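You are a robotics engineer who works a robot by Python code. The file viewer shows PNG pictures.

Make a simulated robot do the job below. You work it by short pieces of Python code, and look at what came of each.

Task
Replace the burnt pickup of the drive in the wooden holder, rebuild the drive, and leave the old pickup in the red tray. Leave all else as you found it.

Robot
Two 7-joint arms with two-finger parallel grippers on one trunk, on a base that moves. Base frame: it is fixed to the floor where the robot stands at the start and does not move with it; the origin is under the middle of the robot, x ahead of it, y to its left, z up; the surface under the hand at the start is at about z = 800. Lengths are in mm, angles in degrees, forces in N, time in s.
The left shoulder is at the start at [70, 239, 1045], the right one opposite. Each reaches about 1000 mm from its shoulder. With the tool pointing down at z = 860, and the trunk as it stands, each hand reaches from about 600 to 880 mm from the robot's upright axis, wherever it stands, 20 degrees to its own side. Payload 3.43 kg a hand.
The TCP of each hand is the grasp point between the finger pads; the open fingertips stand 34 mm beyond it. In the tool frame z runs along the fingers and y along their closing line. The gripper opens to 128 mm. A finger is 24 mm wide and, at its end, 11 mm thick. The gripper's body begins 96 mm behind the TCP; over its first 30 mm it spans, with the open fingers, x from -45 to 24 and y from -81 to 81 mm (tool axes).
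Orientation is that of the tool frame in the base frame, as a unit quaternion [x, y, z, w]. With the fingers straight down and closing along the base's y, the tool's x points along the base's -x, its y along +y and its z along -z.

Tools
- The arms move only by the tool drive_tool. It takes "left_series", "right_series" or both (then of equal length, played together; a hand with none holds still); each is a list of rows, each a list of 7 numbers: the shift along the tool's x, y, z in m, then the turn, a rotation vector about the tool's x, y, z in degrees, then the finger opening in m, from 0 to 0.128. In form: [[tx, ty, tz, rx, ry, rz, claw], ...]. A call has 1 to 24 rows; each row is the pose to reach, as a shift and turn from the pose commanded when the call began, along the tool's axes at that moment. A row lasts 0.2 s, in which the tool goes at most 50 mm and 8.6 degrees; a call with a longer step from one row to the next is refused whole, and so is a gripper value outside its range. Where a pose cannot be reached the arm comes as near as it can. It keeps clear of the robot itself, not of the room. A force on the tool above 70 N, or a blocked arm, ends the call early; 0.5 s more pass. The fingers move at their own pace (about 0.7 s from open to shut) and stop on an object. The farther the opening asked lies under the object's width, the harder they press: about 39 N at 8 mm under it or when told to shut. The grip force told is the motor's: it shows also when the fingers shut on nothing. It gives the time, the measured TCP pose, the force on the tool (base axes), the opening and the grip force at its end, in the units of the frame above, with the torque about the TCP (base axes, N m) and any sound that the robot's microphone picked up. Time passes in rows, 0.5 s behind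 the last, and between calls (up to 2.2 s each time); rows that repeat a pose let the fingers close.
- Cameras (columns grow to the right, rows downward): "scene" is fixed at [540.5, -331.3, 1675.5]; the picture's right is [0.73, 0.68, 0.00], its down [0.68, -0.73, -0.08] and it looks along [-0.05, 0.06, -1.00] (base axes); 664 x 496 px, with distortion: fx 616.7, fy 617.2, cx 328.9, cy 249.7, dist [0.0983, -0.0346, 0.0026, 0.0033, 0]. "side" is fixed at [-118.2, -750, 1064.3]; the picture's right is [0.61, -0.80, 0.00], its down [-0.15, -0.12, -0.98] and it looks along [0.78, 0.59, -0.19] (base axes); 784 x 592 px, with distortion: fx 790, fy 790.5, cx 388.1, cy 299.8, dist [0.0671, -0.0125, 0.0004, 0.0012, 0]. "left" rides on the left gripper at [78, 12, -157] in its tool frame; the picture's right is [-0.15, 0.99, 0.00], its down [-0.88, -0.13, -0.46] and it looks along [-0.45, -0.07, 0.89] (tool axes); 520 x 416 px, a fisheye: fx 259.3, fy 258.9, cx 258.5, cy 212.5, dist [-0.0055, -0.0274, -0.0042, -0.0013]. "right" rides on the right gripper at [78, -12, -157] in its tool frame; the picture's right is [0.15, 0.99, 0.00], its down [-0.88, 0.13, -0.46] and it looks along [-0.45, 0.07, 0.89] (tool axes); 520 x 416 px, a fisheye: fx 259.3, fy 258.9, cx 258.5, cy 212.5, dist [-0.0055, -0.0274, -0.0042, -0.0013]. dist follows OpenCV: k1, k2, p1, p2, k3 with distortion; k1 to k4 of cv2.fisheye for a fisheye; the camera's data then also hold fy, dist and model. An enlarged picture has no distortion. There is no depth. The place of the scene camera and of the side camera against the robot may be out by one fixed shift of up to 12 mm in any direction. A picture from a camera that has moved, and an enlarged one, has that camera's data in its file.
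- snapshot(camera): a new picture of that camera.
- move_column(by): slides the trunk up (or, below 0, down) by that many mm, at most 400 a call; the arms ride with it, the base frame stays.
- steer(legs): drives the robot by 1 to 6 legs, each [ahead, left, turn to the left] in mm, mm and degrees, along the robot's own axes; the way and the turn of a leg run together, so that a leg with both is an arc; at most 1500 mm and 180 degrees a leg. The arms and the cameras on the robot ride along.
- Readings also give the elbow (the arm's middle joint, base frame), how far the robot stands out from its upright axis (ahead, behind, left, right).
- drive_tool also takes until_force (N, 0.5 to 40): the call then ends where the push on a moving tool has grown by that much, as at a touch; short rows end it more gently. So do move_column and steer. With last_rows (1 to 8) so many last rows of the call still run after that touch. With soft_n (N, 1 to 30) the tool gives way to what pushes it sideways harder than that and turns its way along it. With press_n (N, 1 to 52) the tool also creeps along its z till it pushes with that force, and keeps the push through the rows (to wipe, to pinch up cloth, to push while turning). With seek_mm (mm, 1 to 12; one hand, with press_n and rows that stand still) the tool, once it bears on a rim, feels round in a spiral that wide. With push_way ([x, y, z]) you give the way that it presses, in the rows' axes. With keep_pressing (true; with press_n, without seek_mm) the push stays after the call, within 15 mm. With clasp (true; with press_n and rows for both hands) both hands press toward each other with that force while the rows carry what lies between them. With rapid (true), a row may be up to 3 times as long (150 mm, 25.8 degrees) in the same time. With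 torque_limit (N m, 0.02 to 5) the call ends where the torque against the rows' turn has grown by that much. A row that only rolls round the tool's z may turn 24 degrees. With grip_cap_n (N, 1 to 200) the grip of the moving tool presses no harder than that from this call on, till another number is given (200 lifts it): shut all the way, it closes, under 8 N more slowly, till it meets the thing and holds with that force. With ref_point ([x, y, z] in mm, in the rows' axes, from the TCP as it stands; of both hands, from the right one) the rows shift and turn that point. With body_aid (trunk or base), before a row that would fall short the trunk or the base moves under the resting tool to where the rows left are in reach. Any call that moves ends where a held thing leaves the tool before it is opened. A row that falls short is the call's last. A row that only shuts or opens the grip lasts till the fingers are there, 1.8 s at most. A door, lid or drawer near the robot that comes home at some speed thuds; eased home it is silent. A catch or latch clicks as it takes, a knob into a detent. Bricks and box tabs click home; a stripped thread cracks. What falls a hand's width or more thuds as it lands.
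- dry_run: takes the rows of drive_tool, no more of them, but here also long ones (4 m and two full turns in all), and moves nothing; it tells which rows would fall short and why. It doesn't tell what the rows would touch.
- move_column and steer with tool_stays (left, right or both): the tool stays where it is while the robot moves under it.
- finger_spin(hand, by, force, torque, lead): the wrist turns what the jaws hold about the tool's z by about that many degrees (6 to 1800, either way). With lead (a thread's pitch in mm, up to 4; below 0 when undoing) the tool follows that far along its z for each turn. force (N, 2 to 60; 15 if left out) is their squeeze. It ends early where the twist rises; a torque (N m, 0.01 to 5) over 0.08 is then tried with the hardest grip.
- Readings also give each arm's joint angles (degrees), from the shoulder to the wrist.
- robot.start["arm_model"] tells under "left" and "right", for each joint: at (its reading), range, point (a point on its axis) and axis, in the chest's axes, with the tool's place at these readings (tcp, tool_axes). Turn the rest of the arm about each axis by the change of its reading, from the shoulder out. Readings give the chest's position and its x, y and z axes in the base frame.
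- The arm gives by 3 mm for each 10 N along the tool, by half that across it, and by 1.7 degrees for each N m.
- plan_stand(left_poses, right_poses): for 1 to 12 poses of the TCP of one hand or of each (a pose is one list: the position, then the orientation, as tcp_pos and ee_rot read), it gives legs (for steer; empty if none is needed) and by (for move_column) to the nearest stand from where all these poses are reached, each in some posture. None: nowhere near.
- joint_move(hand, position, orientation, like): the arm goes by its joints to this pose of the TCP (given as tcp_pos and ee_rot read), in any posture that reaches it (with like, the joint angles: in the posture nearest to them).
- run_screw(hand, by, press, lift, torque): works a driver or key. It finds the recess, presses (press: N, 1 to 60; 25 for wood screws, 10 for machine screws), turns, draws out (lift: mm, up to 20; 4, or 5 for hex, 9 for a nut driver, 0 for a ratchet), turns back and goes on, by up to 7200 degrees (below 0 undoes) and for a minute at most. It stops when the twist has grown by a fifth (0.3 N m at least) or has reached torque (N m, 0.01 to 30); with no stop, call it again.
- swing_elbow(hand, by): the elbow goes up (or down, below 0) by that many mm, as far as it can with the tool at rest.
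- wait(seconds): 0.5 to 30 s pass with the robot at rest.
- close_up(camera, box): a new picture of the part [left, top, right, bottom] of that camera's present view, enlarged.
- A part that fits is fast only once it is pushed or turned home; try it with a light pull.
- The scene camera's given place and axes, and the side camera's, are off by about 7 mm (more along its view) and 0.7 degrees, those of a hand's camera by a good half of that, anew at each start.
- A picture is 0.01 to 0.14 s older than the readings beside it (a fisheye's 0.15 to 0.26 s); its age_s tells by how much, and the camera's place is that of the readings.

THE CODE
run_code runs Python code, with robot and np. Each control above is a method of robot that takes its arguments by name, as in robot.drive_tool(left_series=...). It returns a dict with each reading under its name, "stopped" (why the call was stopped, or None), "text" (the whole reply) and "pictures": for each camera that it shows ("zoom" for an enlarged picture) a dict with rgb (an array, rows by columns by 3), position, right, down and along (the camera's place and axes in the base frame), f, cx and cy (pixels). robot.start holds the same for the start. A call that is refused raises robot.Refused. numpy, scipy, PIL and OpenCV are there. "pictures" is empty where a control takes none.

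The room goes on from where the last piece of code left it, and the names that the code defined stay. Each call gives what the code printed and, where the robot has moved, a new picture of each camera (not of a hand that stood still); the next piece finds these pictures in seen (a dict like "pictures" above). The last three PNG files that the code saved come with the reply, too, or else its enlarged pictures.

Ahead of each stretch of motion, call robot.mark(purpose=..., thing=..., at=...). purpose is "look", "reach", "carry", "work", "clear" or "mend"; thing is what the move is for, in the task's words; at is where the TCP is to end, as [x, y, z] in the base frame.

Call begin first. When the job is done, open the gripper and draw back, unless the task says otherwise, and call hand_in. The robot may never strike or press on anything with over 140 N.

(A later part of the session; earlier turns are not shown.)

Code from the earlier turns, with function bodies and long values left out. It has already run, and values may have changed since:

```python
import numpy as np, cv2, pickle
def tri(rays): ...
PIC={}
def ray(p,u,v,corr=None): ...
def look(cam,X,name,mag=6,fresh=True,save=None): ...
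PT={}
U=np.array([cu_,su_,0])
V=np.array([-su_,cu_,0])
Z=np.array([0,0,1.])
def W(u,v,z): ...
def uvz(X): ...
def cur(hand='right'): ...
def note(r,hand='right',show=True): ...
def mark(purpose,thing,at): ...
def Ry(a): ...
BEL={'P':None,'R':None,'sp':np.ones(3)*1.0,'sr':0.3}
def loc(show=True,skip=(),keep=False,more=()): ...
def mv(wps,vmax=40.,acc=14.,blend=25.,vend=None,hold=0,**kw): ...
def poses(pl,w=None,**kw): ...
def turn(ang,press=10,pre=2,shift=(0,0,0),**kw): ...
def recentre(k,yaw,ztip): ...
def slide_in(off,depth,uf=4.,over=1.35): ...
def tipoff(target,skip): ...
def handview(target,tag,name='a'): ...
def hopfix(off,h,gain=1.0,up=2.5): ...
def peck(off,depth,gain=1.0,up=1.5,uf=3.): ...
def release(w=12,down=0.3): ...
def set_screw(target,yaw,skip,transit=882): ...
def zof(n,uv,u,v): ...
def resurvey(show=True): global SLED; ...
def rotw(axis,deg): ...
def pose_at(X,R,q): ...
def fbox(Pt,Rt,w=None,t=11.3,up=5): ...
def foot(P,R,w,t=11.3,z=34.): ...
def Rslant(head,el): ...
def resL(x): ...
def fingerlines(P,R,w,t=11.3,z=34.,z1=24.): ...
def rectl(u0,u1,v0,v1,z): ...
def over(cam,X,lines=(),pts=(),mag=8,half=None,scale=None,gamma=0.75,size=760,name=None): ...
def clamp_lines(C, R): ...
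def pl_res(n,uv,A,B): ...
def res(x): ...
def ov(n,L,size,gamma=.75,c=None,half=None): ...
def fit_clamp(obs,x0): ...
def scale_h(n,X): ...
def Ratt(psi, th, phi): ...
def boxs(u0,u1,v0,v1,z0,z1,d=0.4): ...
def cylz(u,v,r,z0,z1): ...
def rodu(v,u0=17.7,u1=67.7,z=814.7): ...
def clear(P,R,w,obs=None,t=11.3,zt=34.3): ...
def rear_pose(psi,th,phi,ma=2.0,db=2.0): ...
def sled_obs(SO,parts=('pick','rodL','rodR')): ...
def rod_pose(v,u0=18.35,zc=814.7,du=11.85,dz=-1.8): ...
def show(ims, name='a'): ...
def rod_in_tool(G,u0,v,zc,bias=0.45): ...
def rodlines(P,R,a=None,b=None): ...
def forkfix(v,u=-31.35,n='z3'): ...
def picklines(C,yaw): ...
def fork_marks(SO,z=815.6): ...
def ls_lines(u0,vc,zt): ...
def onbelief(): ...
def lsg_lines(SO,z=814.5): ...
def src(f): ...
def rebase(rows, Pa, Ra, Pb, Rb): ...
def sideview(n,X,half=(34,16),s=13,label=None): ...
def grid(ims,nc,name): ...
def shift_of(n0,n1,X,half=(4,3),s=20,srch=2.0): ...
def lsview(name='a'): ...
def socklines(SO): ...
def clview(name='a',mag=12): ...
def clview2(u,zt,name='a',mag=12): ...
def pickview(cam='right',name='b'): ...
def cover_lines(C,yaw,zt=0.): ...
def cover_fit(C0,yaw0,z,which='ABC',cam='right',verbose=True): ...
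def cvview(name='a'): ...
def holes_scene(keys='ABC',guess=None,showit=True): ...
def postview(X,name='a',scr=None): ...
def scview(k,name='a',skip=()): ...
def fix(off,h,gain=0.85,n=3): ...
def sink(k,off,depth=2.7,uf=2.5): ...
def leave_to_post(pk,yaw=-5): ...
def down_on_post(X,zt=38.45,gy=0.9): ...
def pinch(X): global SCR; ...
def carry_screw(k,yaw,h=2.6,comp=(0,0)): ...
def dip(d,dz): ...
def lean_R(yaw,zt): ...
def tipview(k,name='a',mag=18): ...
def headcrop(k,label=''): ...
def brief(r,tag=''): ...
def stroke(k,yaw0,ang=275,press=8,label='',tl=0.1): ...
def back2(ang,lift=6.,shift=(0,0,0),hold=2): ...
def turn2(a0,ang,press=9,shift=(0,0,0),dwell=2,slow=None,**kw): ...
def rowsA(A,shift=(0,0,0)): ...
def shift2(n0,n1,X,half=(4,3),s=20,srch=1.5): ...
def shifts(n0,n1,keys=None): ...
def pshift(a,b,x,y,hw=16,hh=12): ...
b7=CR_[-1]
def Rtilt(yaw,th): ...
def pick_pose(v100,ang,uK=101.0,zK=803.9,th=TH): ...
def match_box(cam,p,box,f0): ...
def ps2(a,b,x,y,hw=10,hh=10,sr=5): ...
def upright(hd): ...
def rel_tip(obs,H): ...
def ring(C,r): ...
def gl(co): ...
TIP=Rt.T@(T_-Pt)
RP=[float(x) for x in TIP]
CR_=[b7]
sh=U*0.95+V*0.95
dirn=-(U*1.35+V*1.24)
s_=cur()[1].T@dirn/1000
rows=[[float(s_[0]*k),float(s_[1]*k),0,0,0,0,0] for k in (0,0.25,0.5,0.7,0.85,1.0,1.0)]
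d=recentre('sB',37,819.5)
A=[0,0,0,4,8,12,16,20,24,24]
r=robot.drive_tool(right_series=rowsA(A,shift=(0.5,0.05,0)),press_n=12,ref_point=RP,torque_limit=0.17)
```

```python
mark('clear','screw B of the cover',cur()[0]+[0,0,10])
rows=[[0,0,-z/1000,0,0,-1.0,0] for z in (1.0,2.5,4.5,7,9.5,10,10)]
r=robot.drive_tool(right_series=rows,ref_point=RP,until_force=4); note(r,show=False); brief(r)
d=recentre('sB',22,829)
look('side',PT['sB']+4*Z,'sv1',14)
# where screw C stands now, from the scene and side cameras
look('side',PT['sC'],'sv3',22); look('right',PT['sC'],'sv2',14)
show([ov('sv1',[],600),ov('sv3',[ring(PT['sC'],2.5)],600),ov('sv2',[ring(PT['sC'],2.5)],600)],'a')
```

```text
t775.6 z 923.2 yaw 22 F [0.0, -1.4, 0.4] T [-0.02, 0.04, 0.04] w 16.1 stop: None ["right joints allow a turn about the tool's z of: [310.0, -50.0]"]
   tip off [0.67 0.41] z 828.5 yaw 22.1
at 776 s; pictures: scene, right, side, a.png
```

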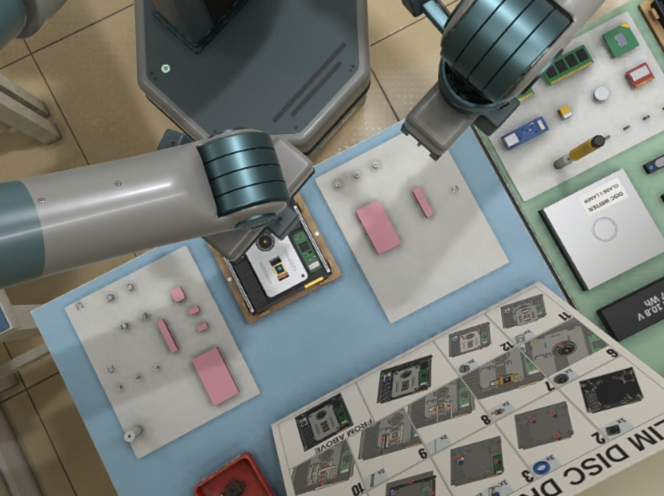

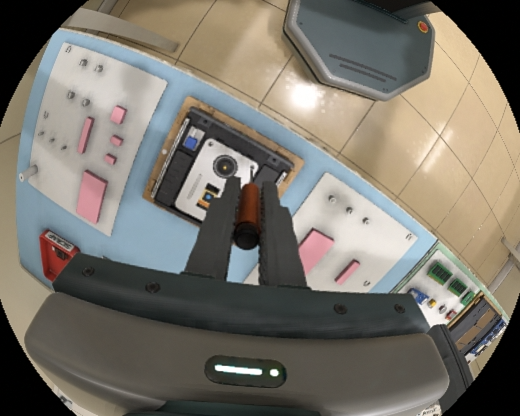

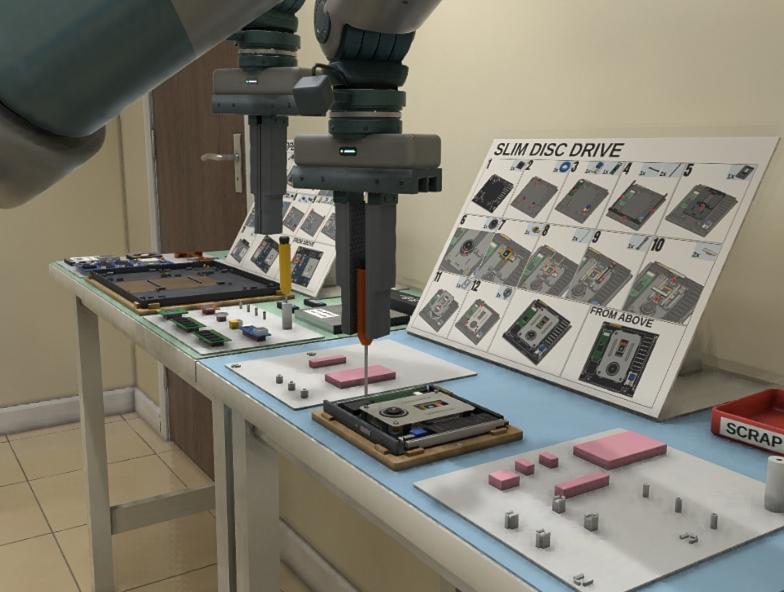

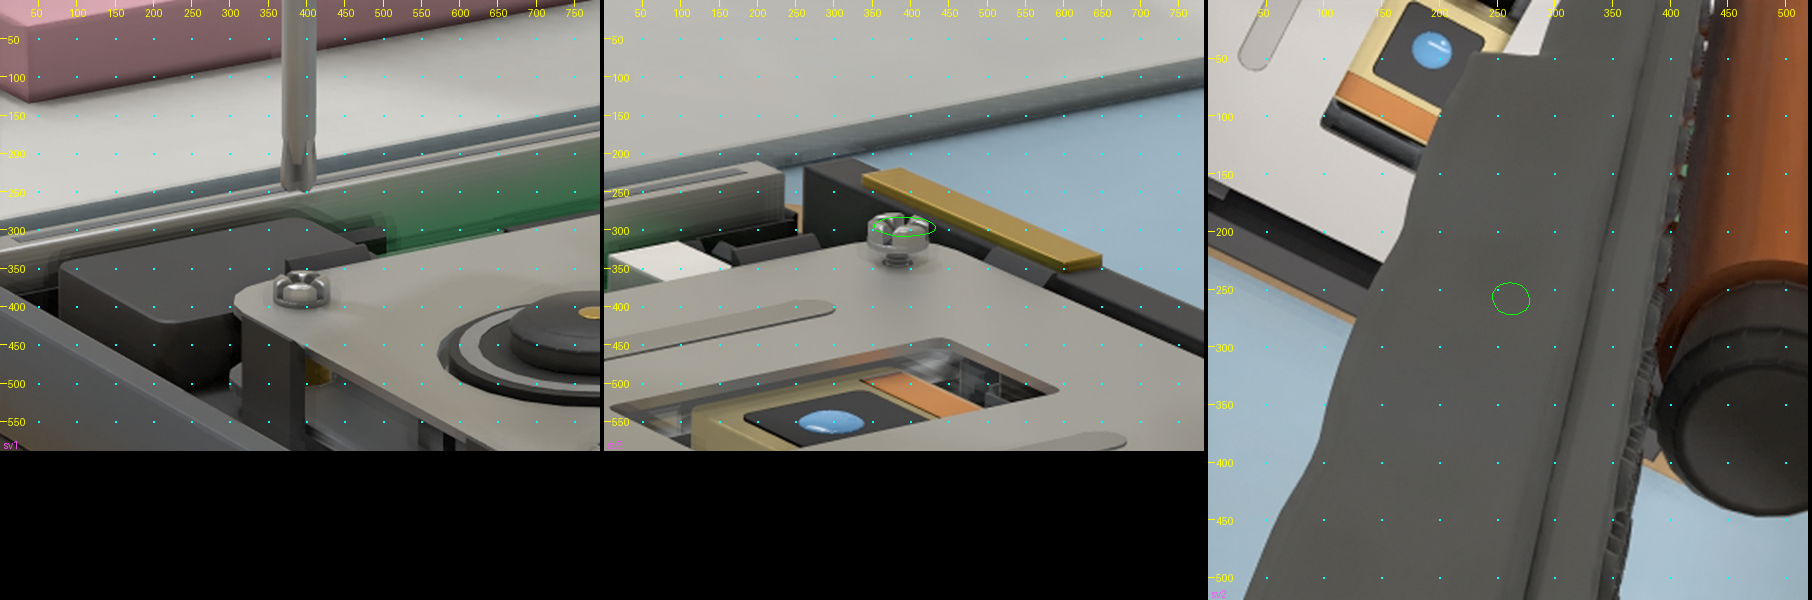

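```python
PT['sC']=W(65.7,24.6,821.4)
Rc=Ry(49); Pe=np.r_[PT['sC'][:2],824.5]-Rc@TIP
mark('reach','screw C of the cover',Pe)
r=mv([(Pe+[0,0,6]-U*5,Ry(48),0),(Pe,Rc,0)],vmax=25,acc=8,blend=5,hold=3)
loc(); tipview('sC',mag=22)
```

```text
t778.2 P [ 506.3 -335.9  920.1] uvz [ 65.95  25.47 920.1 ] rot(u,v,z) [-0.12 -0.02 49.31] w 16.1 gf 39.0 F [-0.5, 0.3, -0.5] T [0.0, 0.0, -0.01] | stop: None ["right joints allow a turn about the tool's z of: [340.0, -10.0]"]
  located [ 65.83  25.35 918.76] lean(u,v) [0.04 0.02] yaw 49.27 delta [ 0.29 -0.09 -1.12 -0.06 -0.08 -0.02] pinR:0.17 w1:0.33 w2:0.31 w3:0.28 pinL:0.31 spin:0.12 f2:0.14 f1:0.16
  vs belief [ 0.31  1.27 -0.04] [ 0.02 -0.04  0.27]
tip off [0.38 1.31 3.06] tip z 824.4567807712554
at 778 s; pictures: scene, right, side, a.png
```

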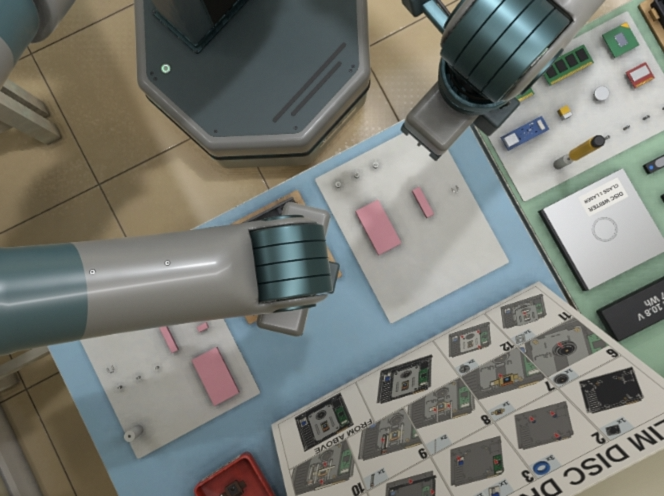

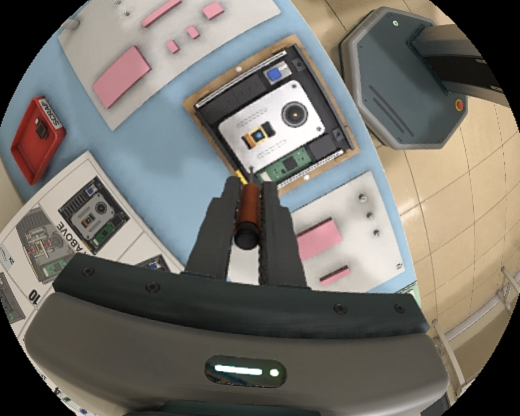

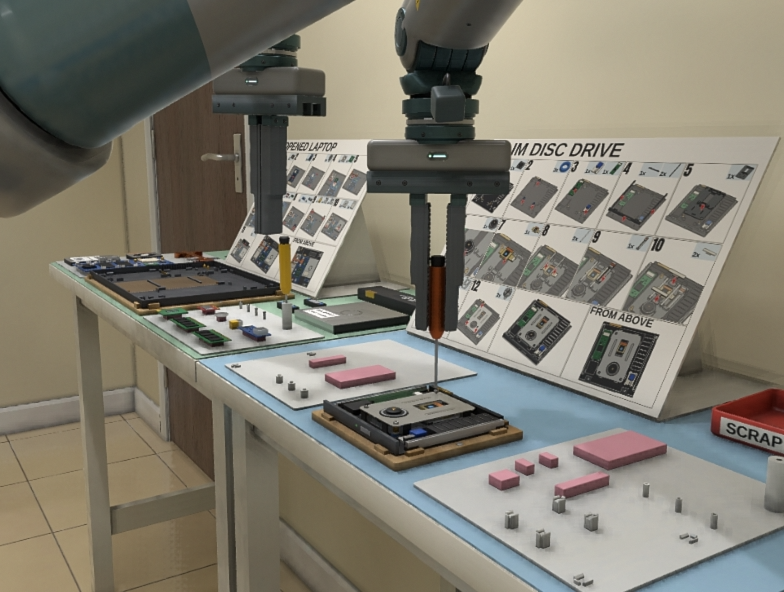

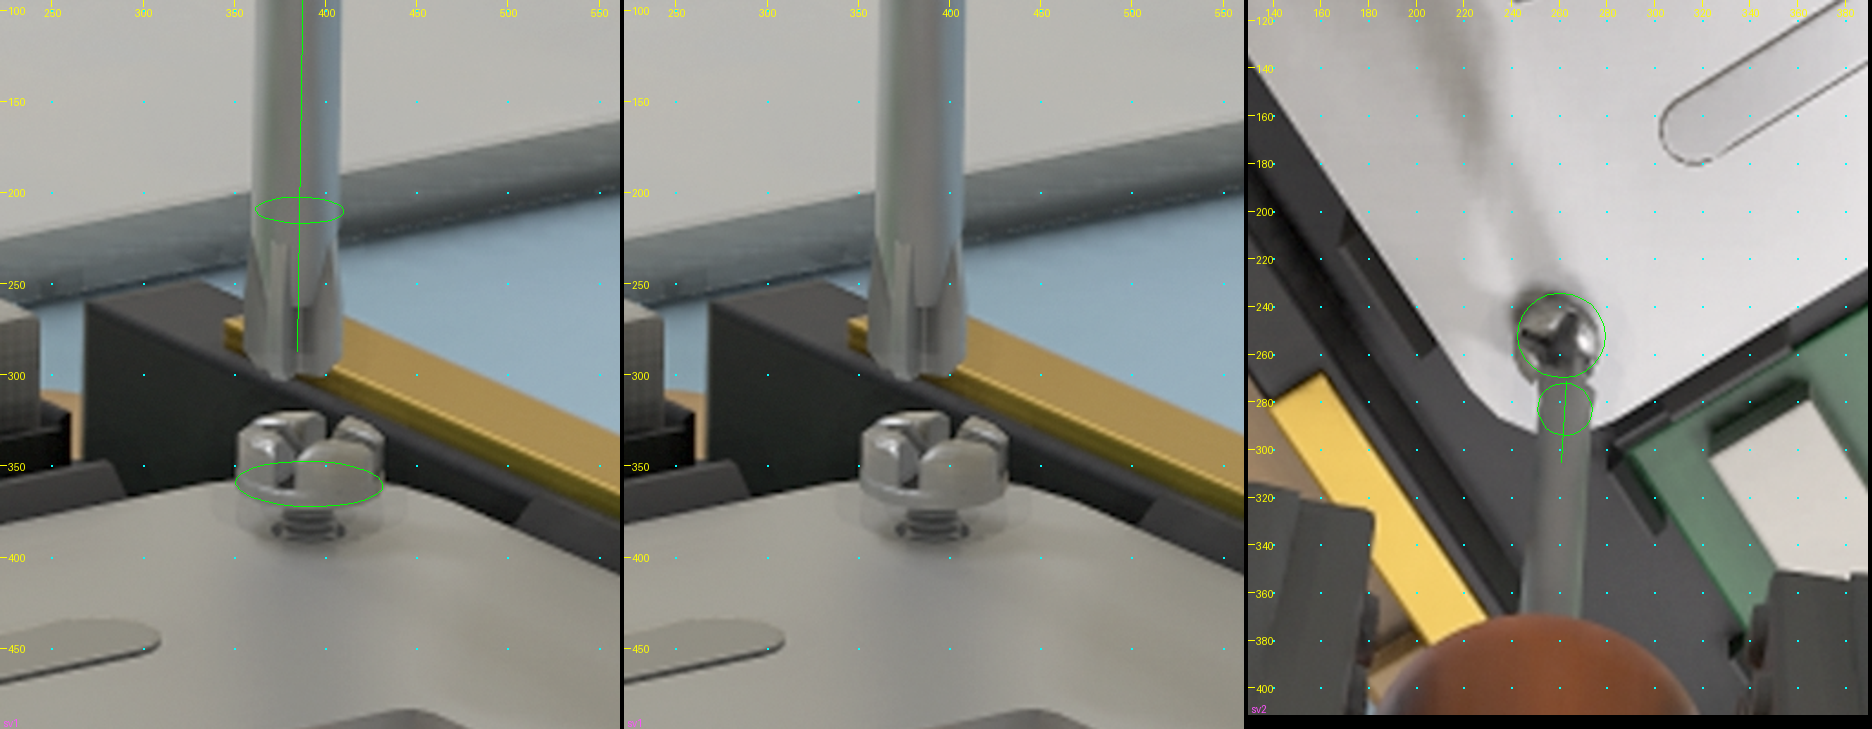

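```python
S_,e=tri([ray(PIC['sv1'],391,334),ray(PIC['sv2'],258.5,254)]); Pt,Rt=BEL['P'].copy(),BEL['R'].copy(); T_=Pt+Rt@TIP
print(uvz(S_),e,'off',uvz(T_)-uvz(S_))
PT['sC']=np.r_[S_[:2],821.4]
Pe=np.r_[S_[:2],823.2]-Rt@TIP
mark('work','screw C of the cover',Pe-[0,0,2.8])
r=poses([(Pt+(Pe-Pt)*[1,1,0.4],Rt),(Pe,Rt),(Pe-[0,0,1.2],Rt),(Pe-[0,0,2.4],Rt),(Pe-[0,0,3.4],Rt)],w=0,until_force=2.5); brief(r)
loc(); tipview('sC',mag=22); CR_=[]; headcrop('sC','C0')
```

```text
[ 65.65  24.28 821.96] [0.17616300589553402, 0.1761630058954104] off [0.43 1.62 2.49]
t779.9 P [ 505.5 -338.2  918. ] uvz [ 65.99  23.03 918.  ] rot(u,v,z) [ 0.   0.  49.2] w 16.1 gf 38.8 F [0.0, -0.7, 0.9] T [-0.02, 0.06, -0.01] | stop: stopped in row 5 (right hand): the force on the tool changed by as much as was asked; the commanded pose now lies on the row's line, as far along as the tool got ["right joints allow a turn about the tool's z of: [340.0, -10.0]", "stopped in row 5 (right hand): the force on the tool changed by as much as was asked; the commanded pose now lies on the row's line, as far along as the tool got"]
 t779.9 z 918.0 yaw 49 F [0.0, -0.7, 0.9] T [-0.02, 0.06, -0.01] w 16.1 stop: stopped in row 5 (right hand): the force on the tool changed by as much as was asked; the commanded pose now lies on the row's line, as far along as the tool got ["right joints allow a turn about the tool's z of: [340.0, -10.0]"]
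  located [ 65.77  23.39 916.79] lean(u,v) [ 0.02 -0.03] yaw 49.25 delta [ 1.48  0.48 -1.26  0.02 -0.12  0.02] pinR:0.15 w1:0.38 w2:0.38 pinL:0.19 spin:0.08 f2:0.10 f1:0.09
  vs belief [ 0.37 -0.33 -1.21] [-0.05  0.02 -0.01]
tip off [ 0.34 -0.42  1.09] tip z 822.4910843541638
at 780 s; pictures: scene, side, a.png
```

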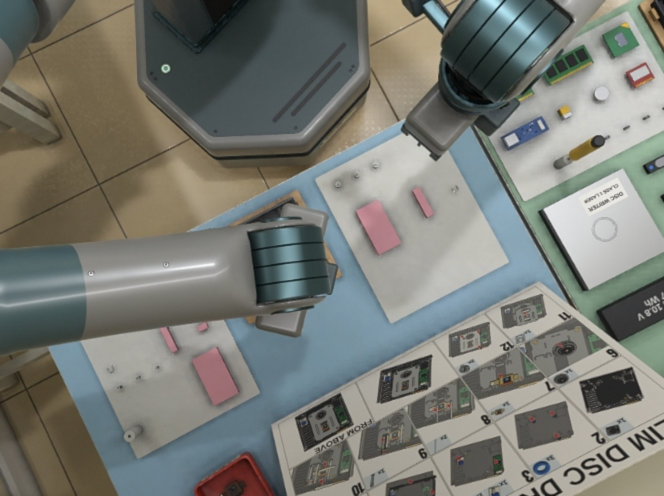

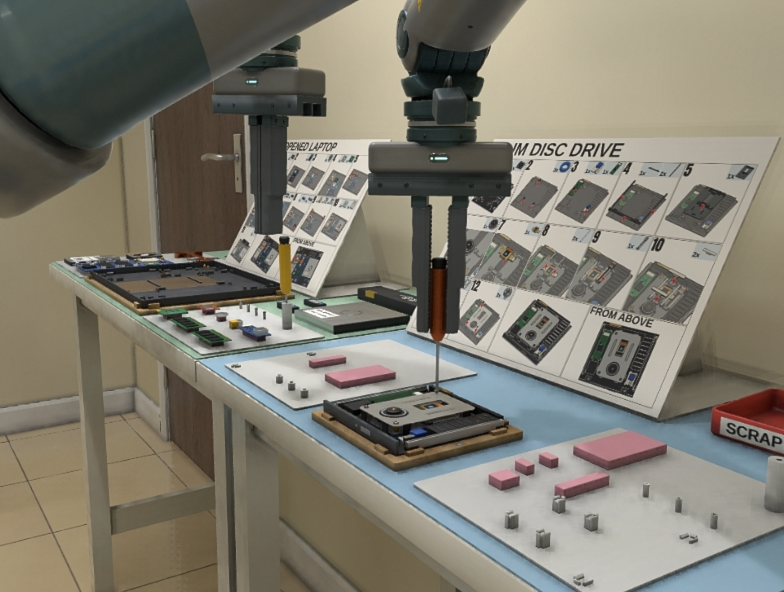

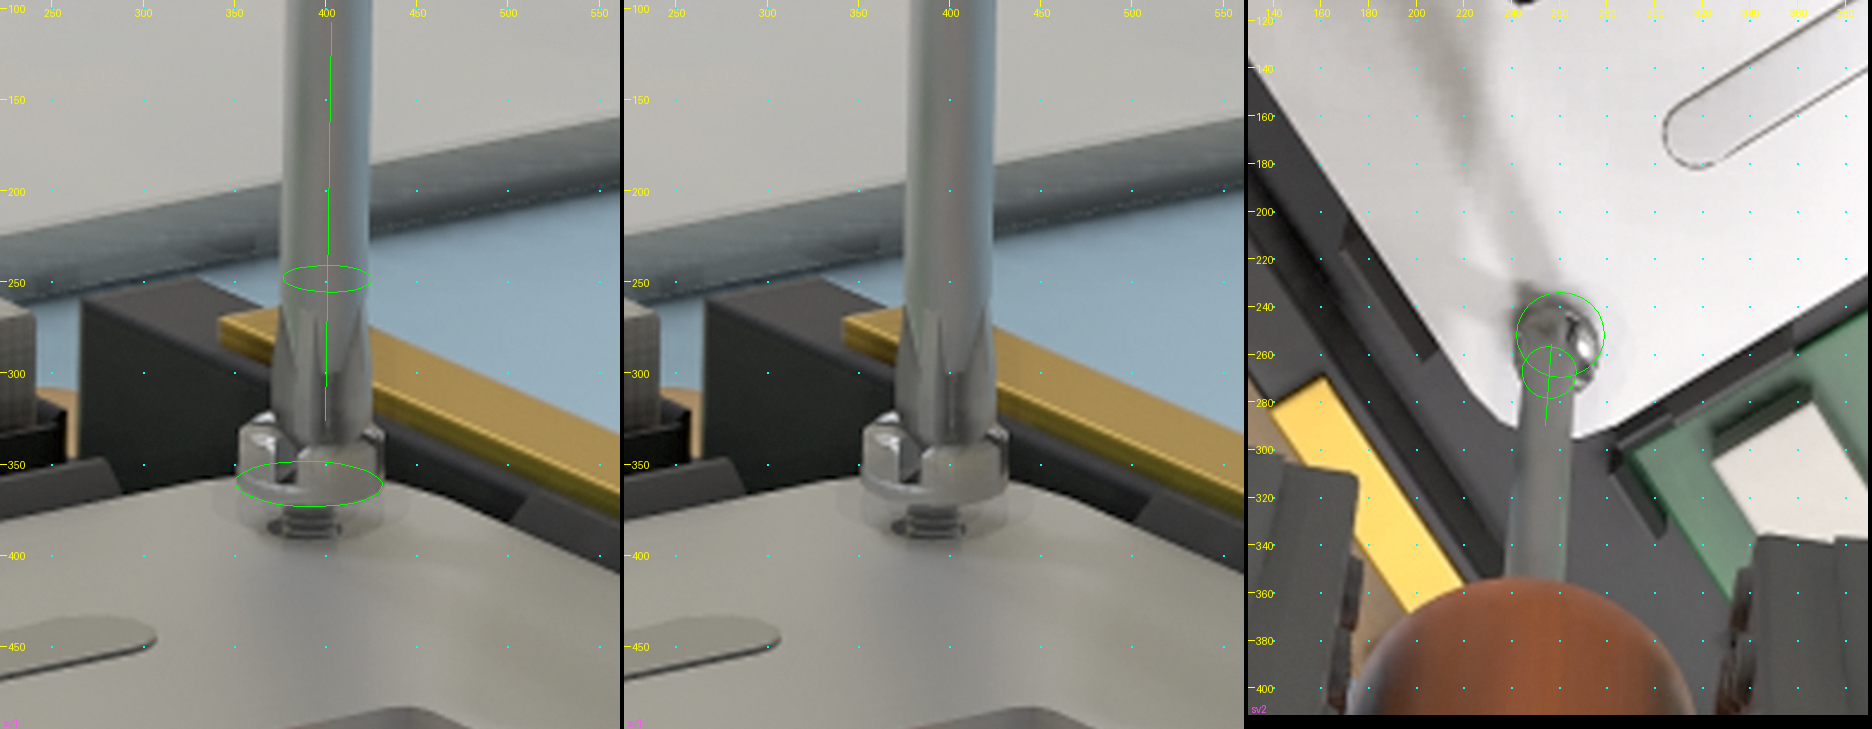

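```python
def drag(dv,press=3,ks=(0,0.4,0.75,1.0,1.0)):
    s_=cur()[1].T@np.array(dv,float)/1000
    r=robot.drive_tool(right_series=[[float(s_[0]*k),float(s_[1]*k),0,0,0,0,0] for k in ks],press_n=press,ref_point=RP); note(r,show=False); brief(r); return r
r=drag(np.array([0.28,0.84,0])*1.25)
d=recentre('sC',49,821); tipview('sC','a',mag=22)
```

```text
t781.0 z 917.9 yaw 49 F [0.2, 0.0, 3.1] T [-0.04, -0.02, -0.01] w 16.1 stop: None ["right joints allow a turn about the tool's z of: [340.0, -10.0]"]
   tip off [ 0.33 -0.26] z 822.3 yaw 49.2
tip off [ 0.33 -0.26  0.89] tip z 822.2900547196671
at 781 s; pictures: scene, side, a.png
```

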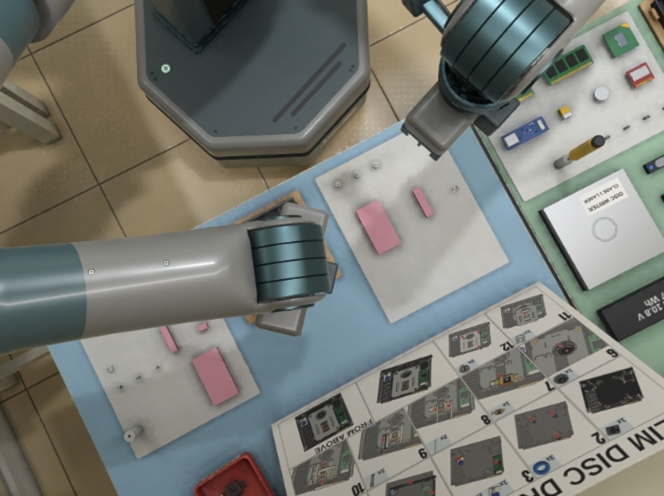

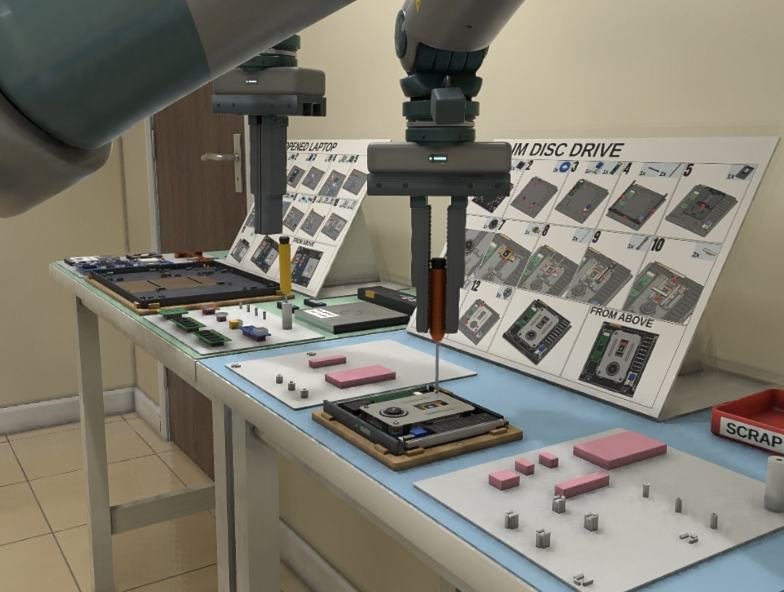

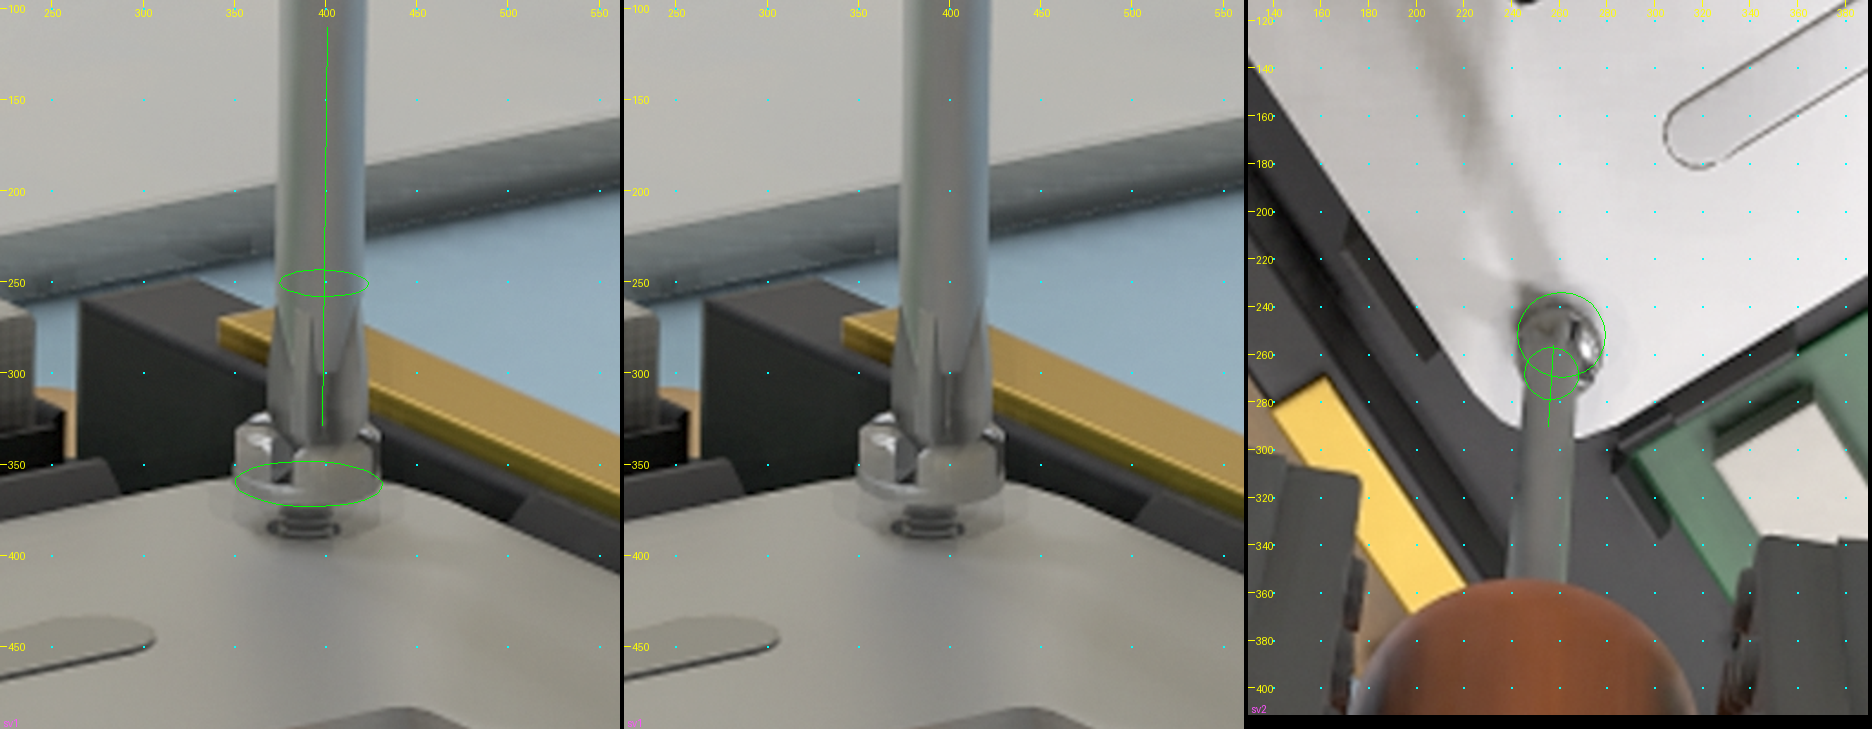

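```python
r=turn(270,press=7,pre=3,shift=np.array([-0.15,0.45,0]),torque_limit=0.1); brief(r,'C1'); headcrop('sC','C1')
show(CR_[-4:],'a')
```

```text
C1 t785.8 z 915.1 yaw 139 F [-0.7, -0.2, 4.0] T [0.05, 0.09, 0.01] w 16.1 stop: None ["right joints allow a turn about the tool's z of: [70.0, -290.0]"]
at 786 s; pictures: scene, right, side, a.png
```

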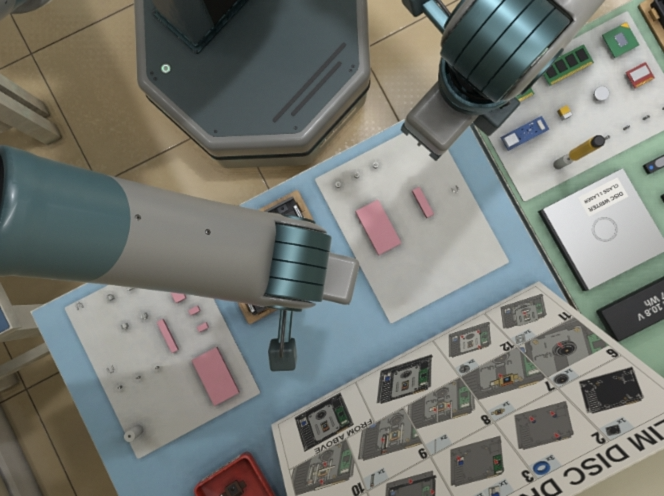

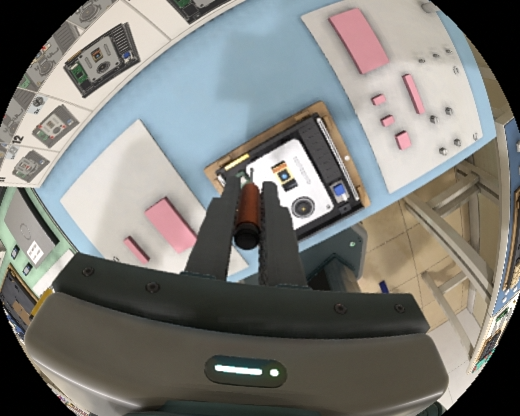

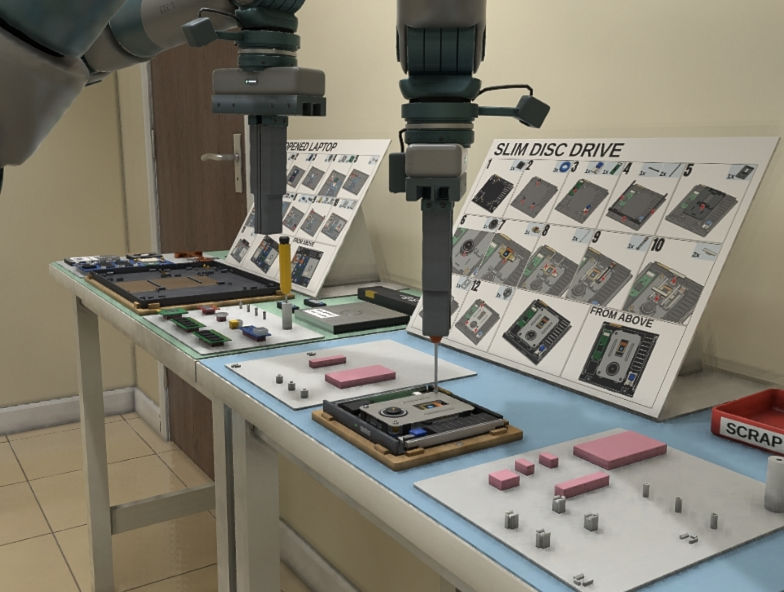

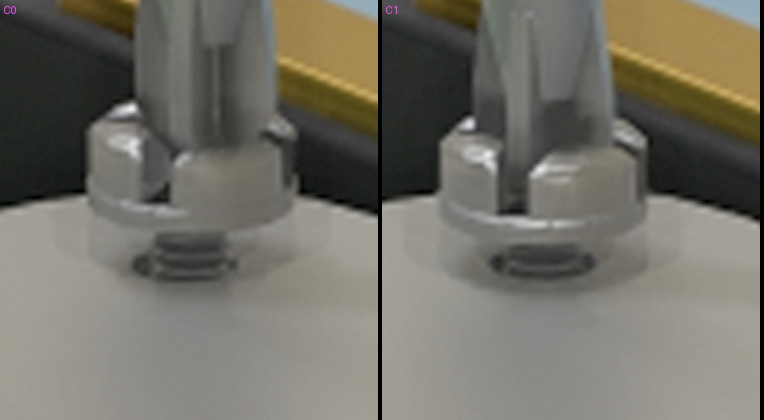

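```python
r=back2(-269,lift=5.0,hold=3); brief(r,'back'); d=recentre('sC',48,823.8); tipview('sC','a',mag=22)
```

```text
back t789.5 z 918.1 yaw 48 F [0.0, 0.0, 0.3] T [-0.02, 0.03, 0.01] w 16.1 stop: None ["right joints allow a turn about the tool's z of: [340.0, -20.0]"]
   tip off [-0.27  0.41] z 823.5 yaw 47.9
tip off [-0.27  0.41  2.14] tip z 823.5406381916456
at 790 s; pictures: scene, right, side, a.png
```

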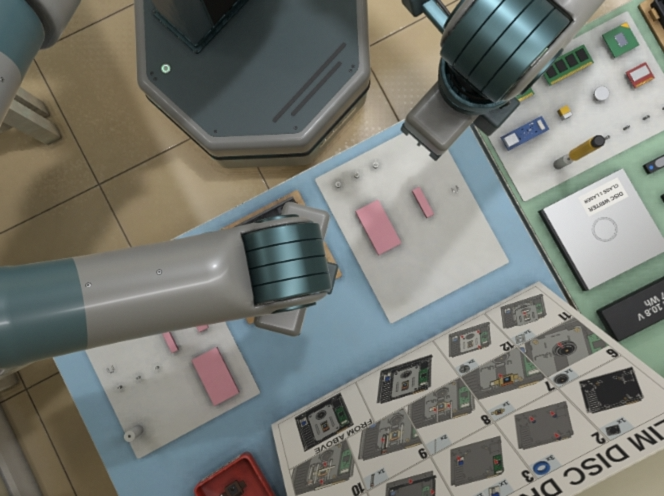

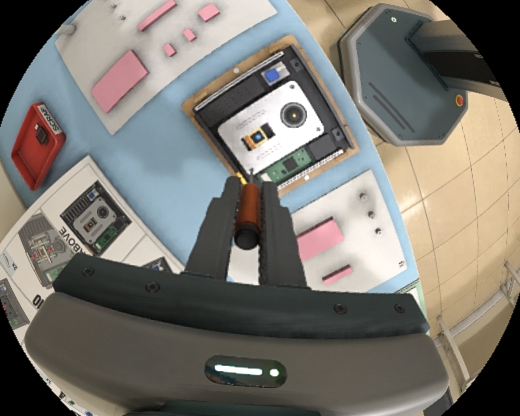

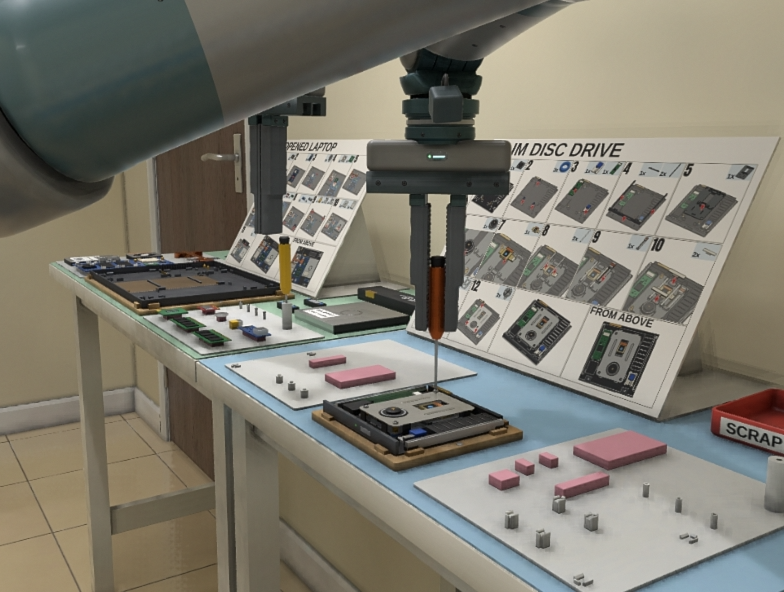

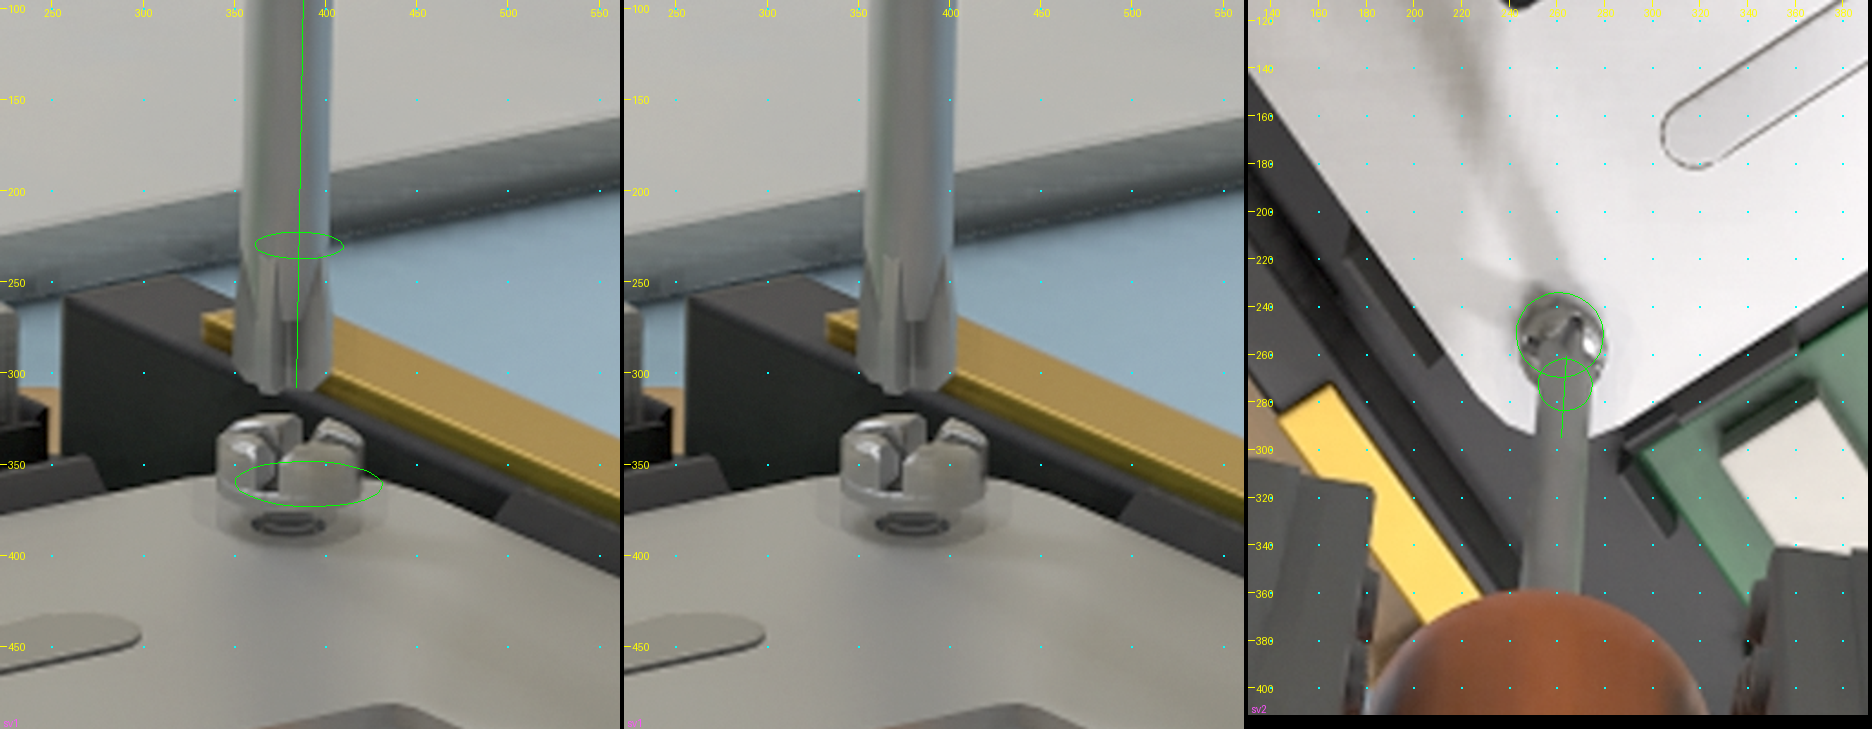

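```python
def cstroke(label,shift=(0,0,0),ang=270,zt=823.3):
    r=turn2(0,ang,press=8,shift=shift,dwell=3,torque_limit=0.09); brief(r,label); headcrop('sC',label)
    if not r['stopped']:
        r=back2(-269,lift=5.5,hold=3); brief(r,'back'); recentre('sC',47,zt); tipview('sC','b',mag=22)
    show(CR_[-4:],'a'); return r
r=cstroke('C2',(0.1,-0.15,0))
```

```text
C2 t794.4 z 913.6 yaw 138 F [-1.0, -1.1, 7.7] T [-0.1, 0.11, -0.03] w 16.1 stop: None ["right joints allow a turn about the tool's z of: [70.0, -290.0]"]
back t798.1 z 917.1 yaw 47 F [-0.5, -0.3, -0.9] T [-0.03, -0.01, -0.01] w 16.1 stop: None ["right joints allow a turn about the tool's z of: [340.0, -20.0]"]
   tip off [0.03 0.73] z 822.7 yaw 47.0
tip off [0.03 0.73 1.34] tip z 822.7435575560537
at 798 s; pictures: scene, side, b.png, a.png
```

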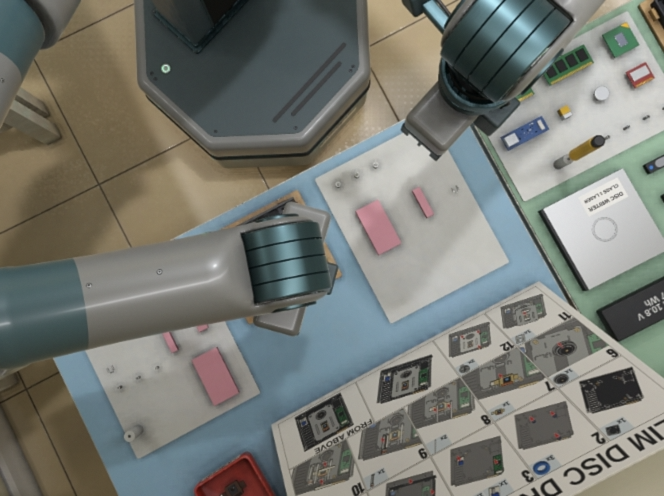

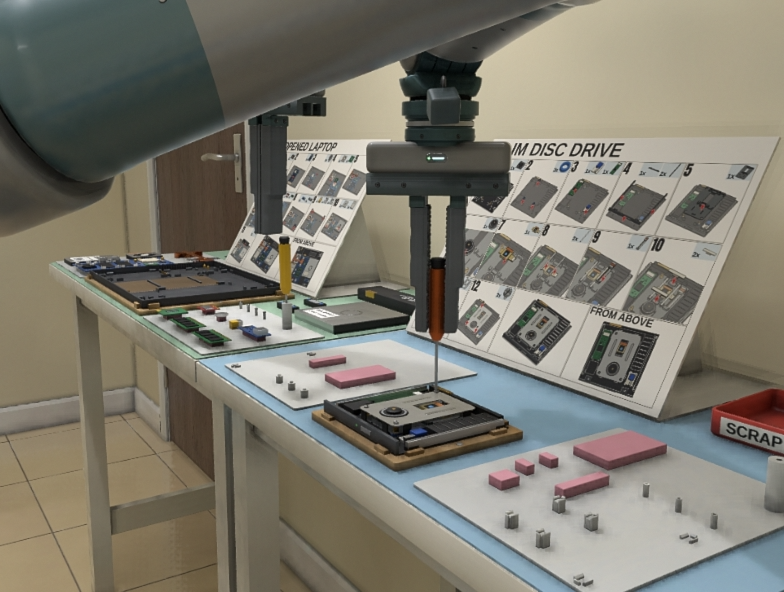

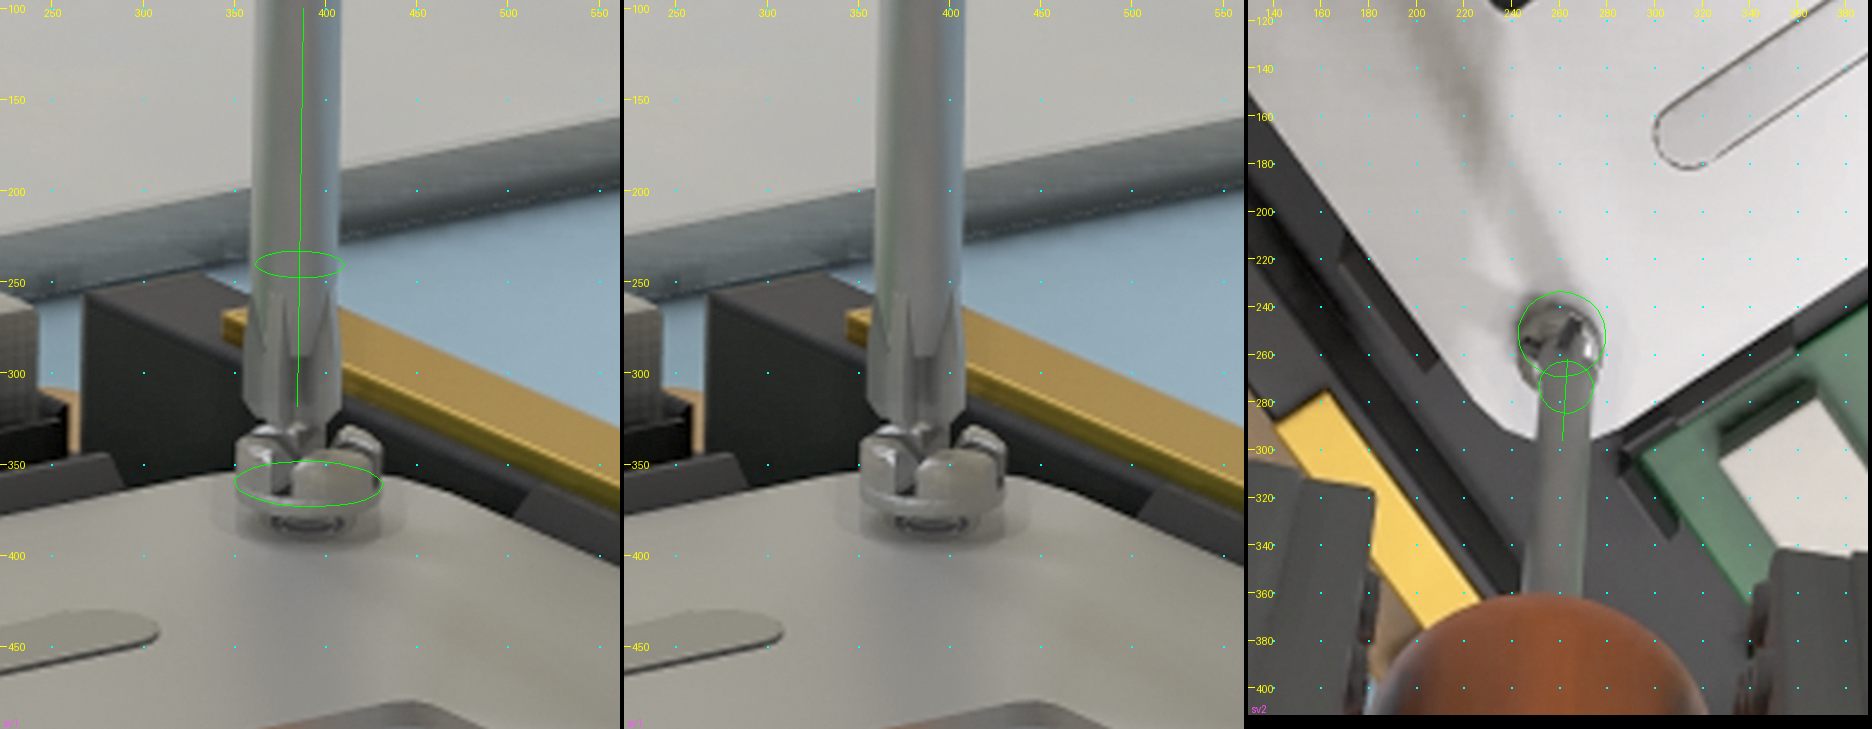

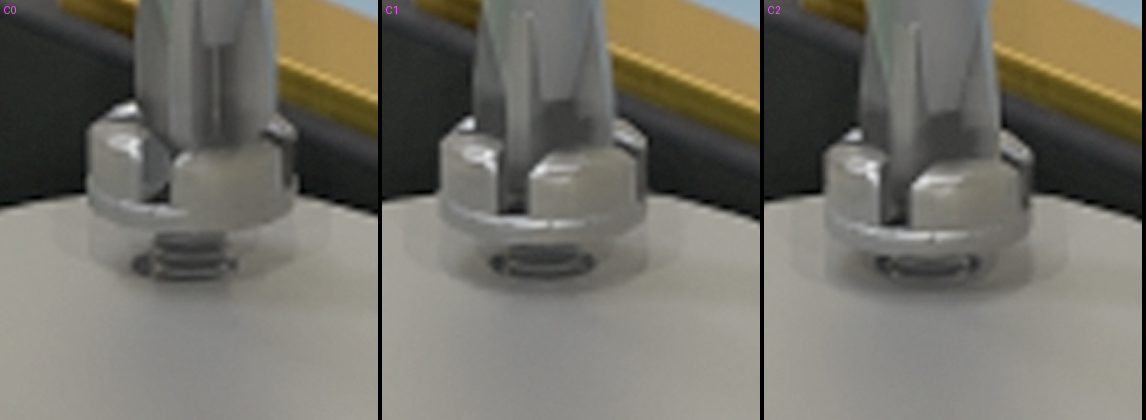

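```python
def cstroke(label,shift=(0,0,0),ang=270,zt=823.0):
    r=turn2(0,ang,press=8,shift=shift,dwell=3,torque_limit=0.09); brief(r,label); headcrop('sC',label)
    if not r['stopped']:
        r=back2(-270,lift=6.0,hold=3); brief(r,'back'); recentre('sC',47,zt); tipview('sC','b',mag=22)
    show(CR_[-4:],'a'); return r
r=cstroke('C3',(0.15,-0.35,0))
```

```text
C3 t802.9 z 913.9 yaw 137 F [-0.8, -0.7, 3.5] T [-0.01, 0.09, 0.0] w 16.1 stop: None ["right joints allow a turn about the tool's z of: [70.0, -290.0]"]
back t806.5 z 920.1 yaw 47 F [0.5, -0.6, 0.0] T [-0.01, 0.0, 0.01] w 16.1 stop: None ["right joints allow a turn about the tool's z of: [340.0, -20.0]"]
   tip off [0.55 0.6 ] z 824.5 yaw 46.9
tip off [0.55 0.6  3.13] tip z 824.5325655723059
at 807 s; pictures: scene, side, b.png, a.png
```

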